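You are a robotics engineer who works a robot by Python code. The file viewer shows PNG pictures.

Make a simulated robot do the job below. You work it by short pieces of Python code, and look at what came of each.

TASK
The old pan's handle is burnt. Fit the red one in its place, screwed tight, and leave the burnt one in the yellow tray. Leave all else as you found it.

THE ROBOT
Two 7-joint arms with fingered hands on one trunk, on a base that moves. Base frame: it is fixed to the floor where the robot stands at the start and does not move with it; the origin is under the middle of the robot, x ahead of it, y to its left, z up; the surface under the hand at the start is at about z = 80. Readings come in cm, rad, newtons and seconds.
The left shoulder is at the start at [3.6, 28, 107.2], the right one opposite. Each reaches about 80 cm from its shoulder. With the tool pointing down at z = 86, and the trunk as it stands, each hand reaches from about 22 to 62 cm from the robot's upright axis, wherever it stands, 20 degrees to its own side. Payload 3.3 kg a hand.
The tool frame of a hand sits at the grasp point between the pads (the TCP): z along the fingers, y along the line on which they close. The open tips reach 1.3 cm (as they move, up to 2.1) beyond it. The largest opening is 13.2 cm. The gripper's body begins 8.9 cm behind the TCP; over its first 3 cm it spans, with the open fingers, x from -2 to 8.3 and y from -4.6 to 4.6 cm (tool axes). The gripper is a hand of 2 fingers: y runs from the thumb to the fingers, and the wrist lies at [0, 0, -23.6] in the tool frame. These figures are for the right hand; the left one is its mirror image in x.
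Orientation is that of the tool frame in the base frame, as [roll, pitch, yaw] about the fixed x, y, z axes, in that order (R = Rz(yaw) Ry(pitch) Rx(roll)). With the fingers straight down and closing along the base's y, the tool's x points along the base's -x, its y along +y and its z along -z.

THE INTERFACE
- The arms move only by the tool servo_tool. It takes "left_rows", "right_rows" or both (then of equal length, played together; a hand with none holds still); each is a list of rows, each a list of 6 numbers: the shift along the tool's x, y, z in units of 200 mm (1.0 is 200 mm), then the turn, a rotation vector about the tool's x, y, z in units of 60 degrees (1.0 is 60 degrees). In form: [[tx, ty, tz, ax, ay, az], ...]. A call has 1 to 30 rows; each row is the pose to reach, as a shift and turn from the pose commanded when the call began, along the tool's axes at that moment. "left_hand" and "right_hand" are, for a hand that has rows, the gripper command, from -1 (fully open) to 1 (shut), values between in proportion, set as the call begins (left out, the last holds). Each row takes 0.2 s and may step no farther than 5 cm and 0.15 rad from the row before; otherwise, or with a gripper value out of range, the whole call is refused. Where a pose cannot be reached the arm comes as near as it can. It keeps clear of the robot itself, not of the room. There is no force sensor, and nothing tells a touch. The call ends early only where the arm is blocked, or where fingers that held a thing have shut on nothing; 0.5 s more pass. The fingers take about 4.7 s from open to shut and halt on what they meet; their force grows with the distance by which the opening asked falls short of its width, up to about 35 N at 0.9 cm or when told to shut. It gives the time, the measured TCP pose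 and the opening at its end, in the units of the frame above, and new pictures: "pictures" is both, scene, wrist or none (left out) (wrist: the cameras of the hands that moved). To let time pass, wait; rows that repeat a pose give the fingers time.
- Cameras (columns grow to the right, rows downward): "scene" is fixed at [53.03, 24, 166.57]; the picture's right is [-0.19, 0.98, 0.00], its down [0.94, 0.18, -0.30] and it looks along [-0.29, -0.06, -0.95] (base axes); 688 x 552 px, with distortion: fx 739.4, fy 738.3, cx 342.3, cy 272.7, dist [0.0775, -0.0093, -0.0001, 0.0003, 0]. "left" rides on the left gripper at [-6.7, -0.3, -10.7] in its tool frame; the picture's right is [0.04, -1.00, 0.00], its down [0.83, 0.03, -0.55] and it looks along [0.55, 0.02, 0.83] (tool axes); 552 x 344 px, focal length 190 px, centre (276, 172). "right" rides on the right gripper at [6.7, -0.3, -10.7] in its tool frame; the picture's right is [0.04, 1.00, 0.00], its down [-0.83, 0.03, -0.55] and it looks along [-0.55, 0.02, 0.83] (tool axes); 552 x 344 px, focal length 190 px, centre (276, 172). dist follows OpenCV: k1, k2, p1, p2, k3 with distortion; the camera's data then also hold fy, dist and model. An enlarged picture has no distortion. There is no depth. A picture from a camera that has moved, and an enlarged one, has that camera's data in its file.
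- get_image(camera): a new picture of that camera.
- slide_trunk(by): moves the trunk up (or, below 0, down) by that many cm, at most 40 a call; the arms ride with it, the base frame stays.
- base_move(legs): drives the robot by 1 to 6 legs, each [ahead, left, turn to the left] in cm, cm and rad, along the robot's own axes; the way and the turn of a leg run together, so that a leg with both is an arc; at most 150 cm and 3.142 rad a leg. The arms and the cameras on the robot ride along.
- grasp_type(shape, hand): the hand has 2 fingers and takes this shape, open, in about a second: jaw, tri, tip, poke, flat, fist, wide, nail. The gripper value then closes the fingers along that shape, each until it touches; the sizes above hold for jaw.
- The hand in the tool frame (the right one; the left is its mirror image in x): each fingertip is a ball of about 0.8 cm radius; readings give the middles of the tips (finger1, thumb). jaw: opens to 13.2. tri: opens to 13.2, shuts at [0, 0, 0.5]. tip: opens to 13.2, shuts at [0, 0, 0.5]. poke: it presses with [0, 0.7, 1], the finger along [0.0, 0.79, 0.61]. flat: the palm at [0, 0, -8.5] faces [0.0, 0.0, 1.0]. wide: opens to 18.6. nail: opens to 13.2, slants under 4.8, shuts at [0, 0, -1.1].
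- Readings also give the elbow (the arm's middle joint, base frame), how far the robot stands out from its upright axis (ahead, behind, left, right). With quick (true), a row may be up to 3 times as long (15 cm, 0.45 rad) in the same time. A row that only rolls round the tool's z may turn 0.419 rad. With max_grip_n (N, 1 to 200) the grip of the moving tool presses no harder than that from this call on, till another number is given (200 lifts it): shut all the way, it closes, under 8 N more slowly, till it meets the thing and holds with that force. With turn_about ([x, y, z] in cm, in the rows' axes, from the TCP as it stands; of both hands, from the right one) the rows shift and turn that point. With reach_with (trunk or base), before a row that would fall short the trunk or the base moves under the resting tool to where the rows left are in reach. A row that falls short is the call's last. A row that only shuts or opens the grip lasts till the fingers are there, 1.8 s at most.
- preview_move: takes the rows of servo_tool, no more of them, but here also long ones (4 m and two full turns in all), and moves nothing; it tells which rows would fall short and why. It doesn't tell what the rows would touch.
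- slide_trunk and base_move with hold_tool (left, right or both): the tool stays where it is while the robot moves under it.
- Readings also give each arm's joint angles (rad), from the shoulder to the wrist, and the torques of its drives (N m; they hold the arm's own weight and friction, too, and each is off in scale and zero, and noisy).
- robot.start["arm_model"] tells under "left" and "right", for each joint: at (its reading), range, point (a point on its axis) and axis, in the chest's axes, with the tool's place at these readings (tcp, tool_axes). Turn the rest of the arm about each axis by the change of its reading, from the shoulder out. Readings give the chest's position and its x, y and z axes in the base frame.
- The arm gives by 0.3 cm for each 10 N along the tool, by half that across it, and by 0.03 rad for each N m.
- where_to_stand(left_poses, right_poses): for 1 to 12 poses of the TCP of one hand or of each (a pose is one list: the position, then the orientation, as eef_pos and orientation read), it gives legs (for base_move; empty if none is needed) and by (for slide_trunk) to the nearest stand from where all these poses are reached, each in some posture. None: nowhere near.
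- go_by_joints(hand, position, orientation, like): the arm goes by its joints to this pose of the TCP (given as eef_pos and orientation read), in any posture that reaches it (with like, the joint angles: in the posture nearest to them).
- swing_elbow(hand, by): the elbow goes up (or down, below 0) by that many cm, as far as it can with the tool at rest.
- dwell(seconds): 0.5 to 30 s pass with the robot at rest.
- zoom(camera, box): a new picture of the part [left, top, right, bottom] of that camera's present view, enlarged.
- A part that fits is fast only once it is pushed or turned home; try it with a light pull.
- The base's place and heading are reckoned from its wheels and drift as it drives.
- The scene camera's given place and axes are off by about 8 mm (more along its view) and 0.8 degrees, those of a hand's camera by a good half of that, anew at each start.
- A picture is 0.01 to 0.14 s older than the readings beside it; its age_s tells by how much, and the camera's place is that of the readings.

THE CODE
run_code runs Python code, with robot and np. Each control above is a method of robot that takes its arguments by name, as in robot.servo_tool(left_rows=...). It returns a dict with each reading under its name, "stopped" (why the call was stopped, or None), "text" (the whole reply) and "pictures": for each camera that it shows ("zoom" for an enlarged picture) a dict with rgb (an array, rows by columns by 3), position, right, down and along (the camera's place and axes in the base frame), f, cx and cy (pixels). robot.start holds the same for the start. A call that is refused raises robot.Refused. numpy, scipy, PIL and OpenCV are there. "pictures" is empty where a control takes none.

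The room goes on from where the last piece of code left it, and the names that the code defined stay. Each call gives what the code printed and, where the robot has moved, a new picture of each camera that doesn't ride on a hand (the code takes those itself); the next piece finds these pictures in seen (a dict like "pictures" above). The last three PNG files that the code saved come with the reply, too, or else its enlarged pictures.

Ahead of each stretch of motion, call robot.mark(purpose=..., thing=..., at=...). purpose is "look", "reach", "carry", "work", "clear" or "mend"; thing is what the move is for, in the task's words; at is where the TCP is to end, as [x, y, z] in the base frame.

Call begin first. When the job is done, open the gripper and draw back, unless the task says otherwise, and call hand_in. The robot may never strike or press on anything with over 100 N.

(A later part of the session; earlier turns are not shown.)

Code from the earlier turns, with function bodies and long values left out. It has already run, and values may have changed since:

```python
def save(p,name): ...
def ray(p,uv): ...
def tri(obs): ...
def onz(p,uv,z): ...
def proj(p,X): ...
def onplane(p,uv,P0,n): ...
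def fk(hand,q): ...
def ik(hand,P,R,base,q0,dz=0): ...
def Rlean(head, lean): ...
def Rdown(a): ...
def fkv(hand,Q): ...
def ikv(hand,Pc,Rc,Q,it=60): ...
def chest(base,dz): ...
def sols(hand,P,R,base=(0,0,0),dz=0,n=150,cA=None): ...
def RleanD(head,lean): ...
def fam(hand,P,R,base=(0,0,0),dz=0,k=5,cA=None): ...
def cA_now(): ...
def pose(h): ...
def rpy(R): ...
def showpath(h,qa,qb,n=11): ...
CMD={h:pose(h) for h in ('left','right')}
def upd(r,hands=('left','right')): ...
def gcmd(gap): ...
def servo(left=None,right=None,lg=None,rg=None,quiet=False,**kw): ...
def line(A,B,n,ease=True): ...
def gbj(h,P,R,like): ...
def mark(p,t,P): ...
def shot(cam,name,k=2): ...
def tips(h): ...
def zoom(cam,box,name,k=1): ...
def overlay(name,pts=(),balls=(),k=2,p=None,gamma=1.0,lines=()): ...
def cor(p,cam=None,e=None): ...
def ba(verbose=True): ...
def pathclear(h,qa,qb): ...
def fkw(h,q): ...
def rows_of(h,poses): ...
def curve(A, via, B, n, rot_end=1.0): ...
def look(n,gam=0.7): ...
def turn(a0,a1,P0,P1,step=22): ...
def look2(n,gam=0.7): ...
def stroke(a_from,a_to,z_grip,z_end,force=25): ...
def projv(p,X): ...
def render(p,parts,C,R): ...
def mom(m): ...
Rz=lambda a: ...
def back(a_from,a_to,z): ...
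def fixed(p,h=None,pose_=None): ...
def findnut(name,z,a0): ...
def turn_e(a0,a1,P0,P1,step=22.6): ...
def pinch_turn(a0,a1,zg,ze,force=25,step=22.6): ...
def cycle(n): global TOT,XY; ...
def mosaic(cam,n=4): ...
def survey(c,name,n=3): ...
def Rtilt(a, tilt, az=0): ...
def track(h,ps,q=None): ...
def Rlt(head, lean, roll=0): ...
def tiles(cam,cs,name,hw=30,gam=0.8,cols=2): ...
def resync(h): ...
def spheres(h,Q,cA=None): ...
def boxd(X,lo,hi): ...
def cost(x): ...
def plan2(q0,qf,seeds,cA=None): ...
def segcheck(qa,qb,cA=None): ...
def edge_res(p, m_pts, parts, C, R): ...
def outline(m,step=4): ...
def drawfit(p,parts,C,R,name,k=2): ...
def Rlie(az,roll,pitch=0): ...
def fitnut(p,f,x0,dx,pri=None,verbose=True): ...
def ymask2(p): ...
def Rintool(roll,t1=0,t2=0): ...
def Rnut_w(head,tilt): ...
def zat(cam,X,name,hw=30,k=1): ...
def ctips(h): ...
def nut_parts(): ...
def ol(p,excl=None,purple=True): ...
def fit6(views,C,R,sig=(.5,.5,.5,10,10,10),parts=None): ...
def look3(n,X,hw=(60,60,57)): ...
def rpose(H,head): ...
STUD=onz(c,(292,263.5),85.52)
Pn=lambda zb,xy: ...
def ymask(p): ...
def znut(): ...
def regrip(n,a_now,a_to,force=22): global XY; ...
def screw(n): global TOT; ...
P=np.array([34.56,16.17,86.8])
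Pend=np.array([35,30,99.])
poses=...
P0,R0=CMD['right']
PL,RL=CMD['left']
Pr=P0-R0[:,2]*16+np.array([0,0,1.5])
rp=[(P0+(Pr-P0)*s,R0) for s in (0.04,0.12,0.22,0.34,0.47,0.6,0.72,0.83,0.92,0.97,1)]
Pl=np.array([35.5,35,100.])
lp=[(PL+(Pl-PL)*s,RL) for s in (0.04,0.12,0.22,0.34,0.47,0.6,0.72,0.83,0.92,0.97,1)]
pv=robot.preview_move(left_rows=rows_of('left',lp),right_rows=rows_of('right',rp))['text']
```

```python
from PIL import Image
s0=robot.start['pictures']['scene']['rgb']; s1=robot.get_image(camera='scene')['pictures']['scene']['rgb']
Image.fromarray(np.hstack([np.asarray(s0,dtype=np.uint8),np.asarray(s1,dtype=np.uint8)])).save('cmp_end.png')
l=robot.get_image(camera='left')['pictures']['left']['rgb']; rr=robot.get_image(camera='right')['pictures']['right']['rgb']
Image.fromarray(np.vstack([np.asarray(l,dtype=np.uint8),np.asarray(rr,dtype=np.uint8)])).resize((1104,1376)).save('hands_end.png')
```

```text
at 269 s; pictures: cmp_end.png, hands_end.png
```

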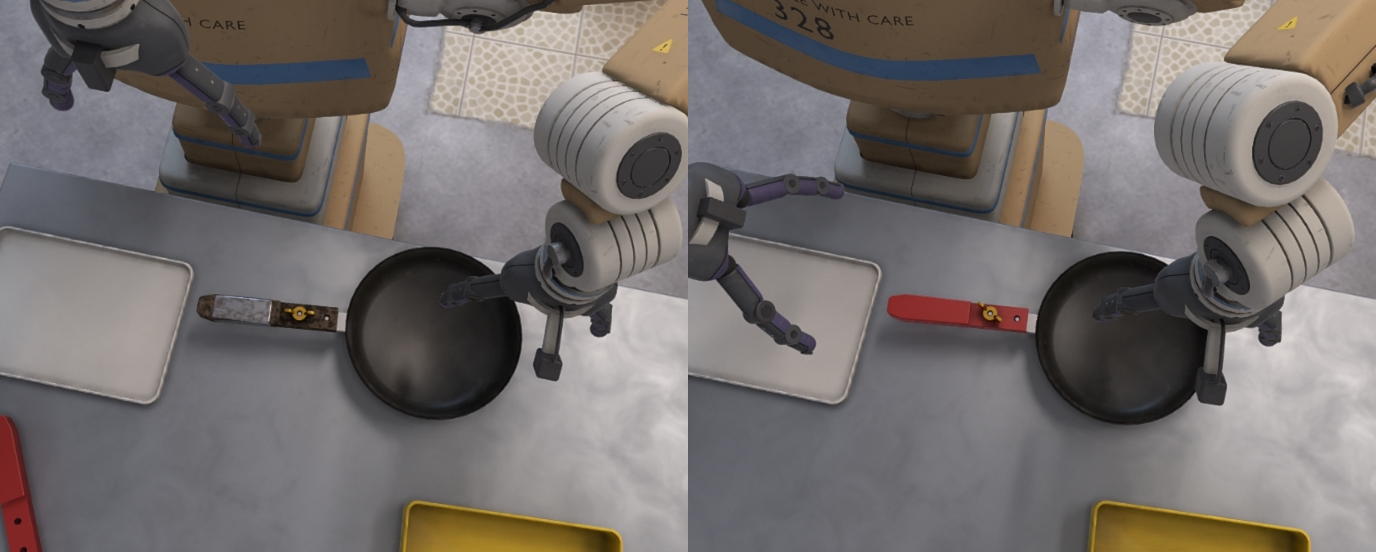

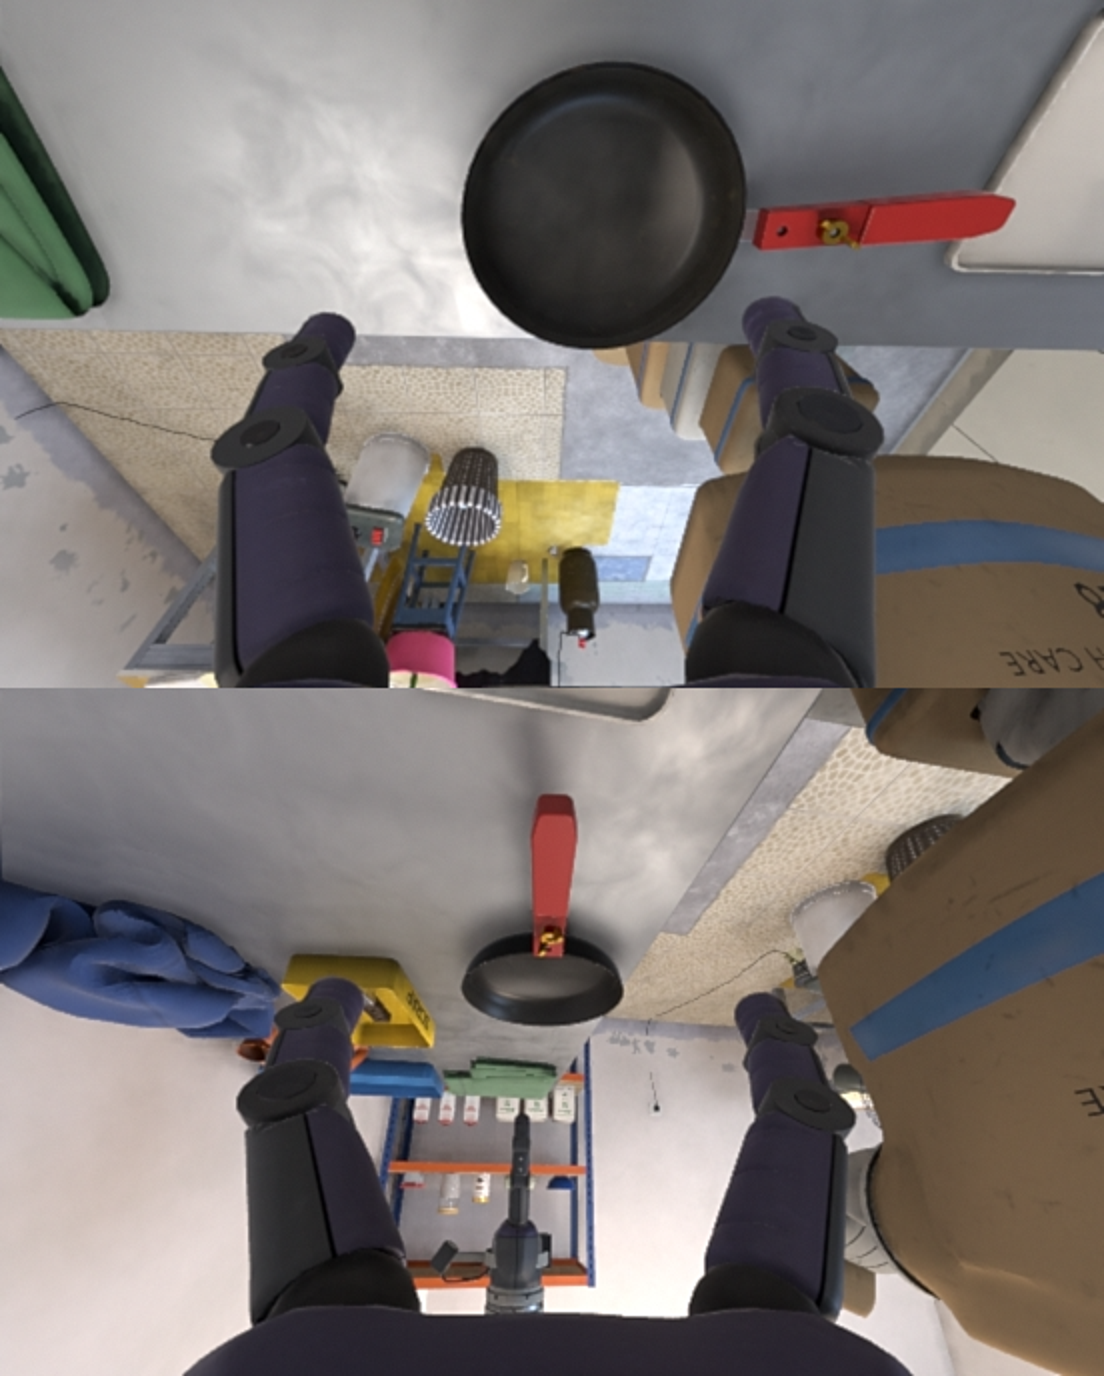

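Request:
hand_in()

```text
Handed in.
```

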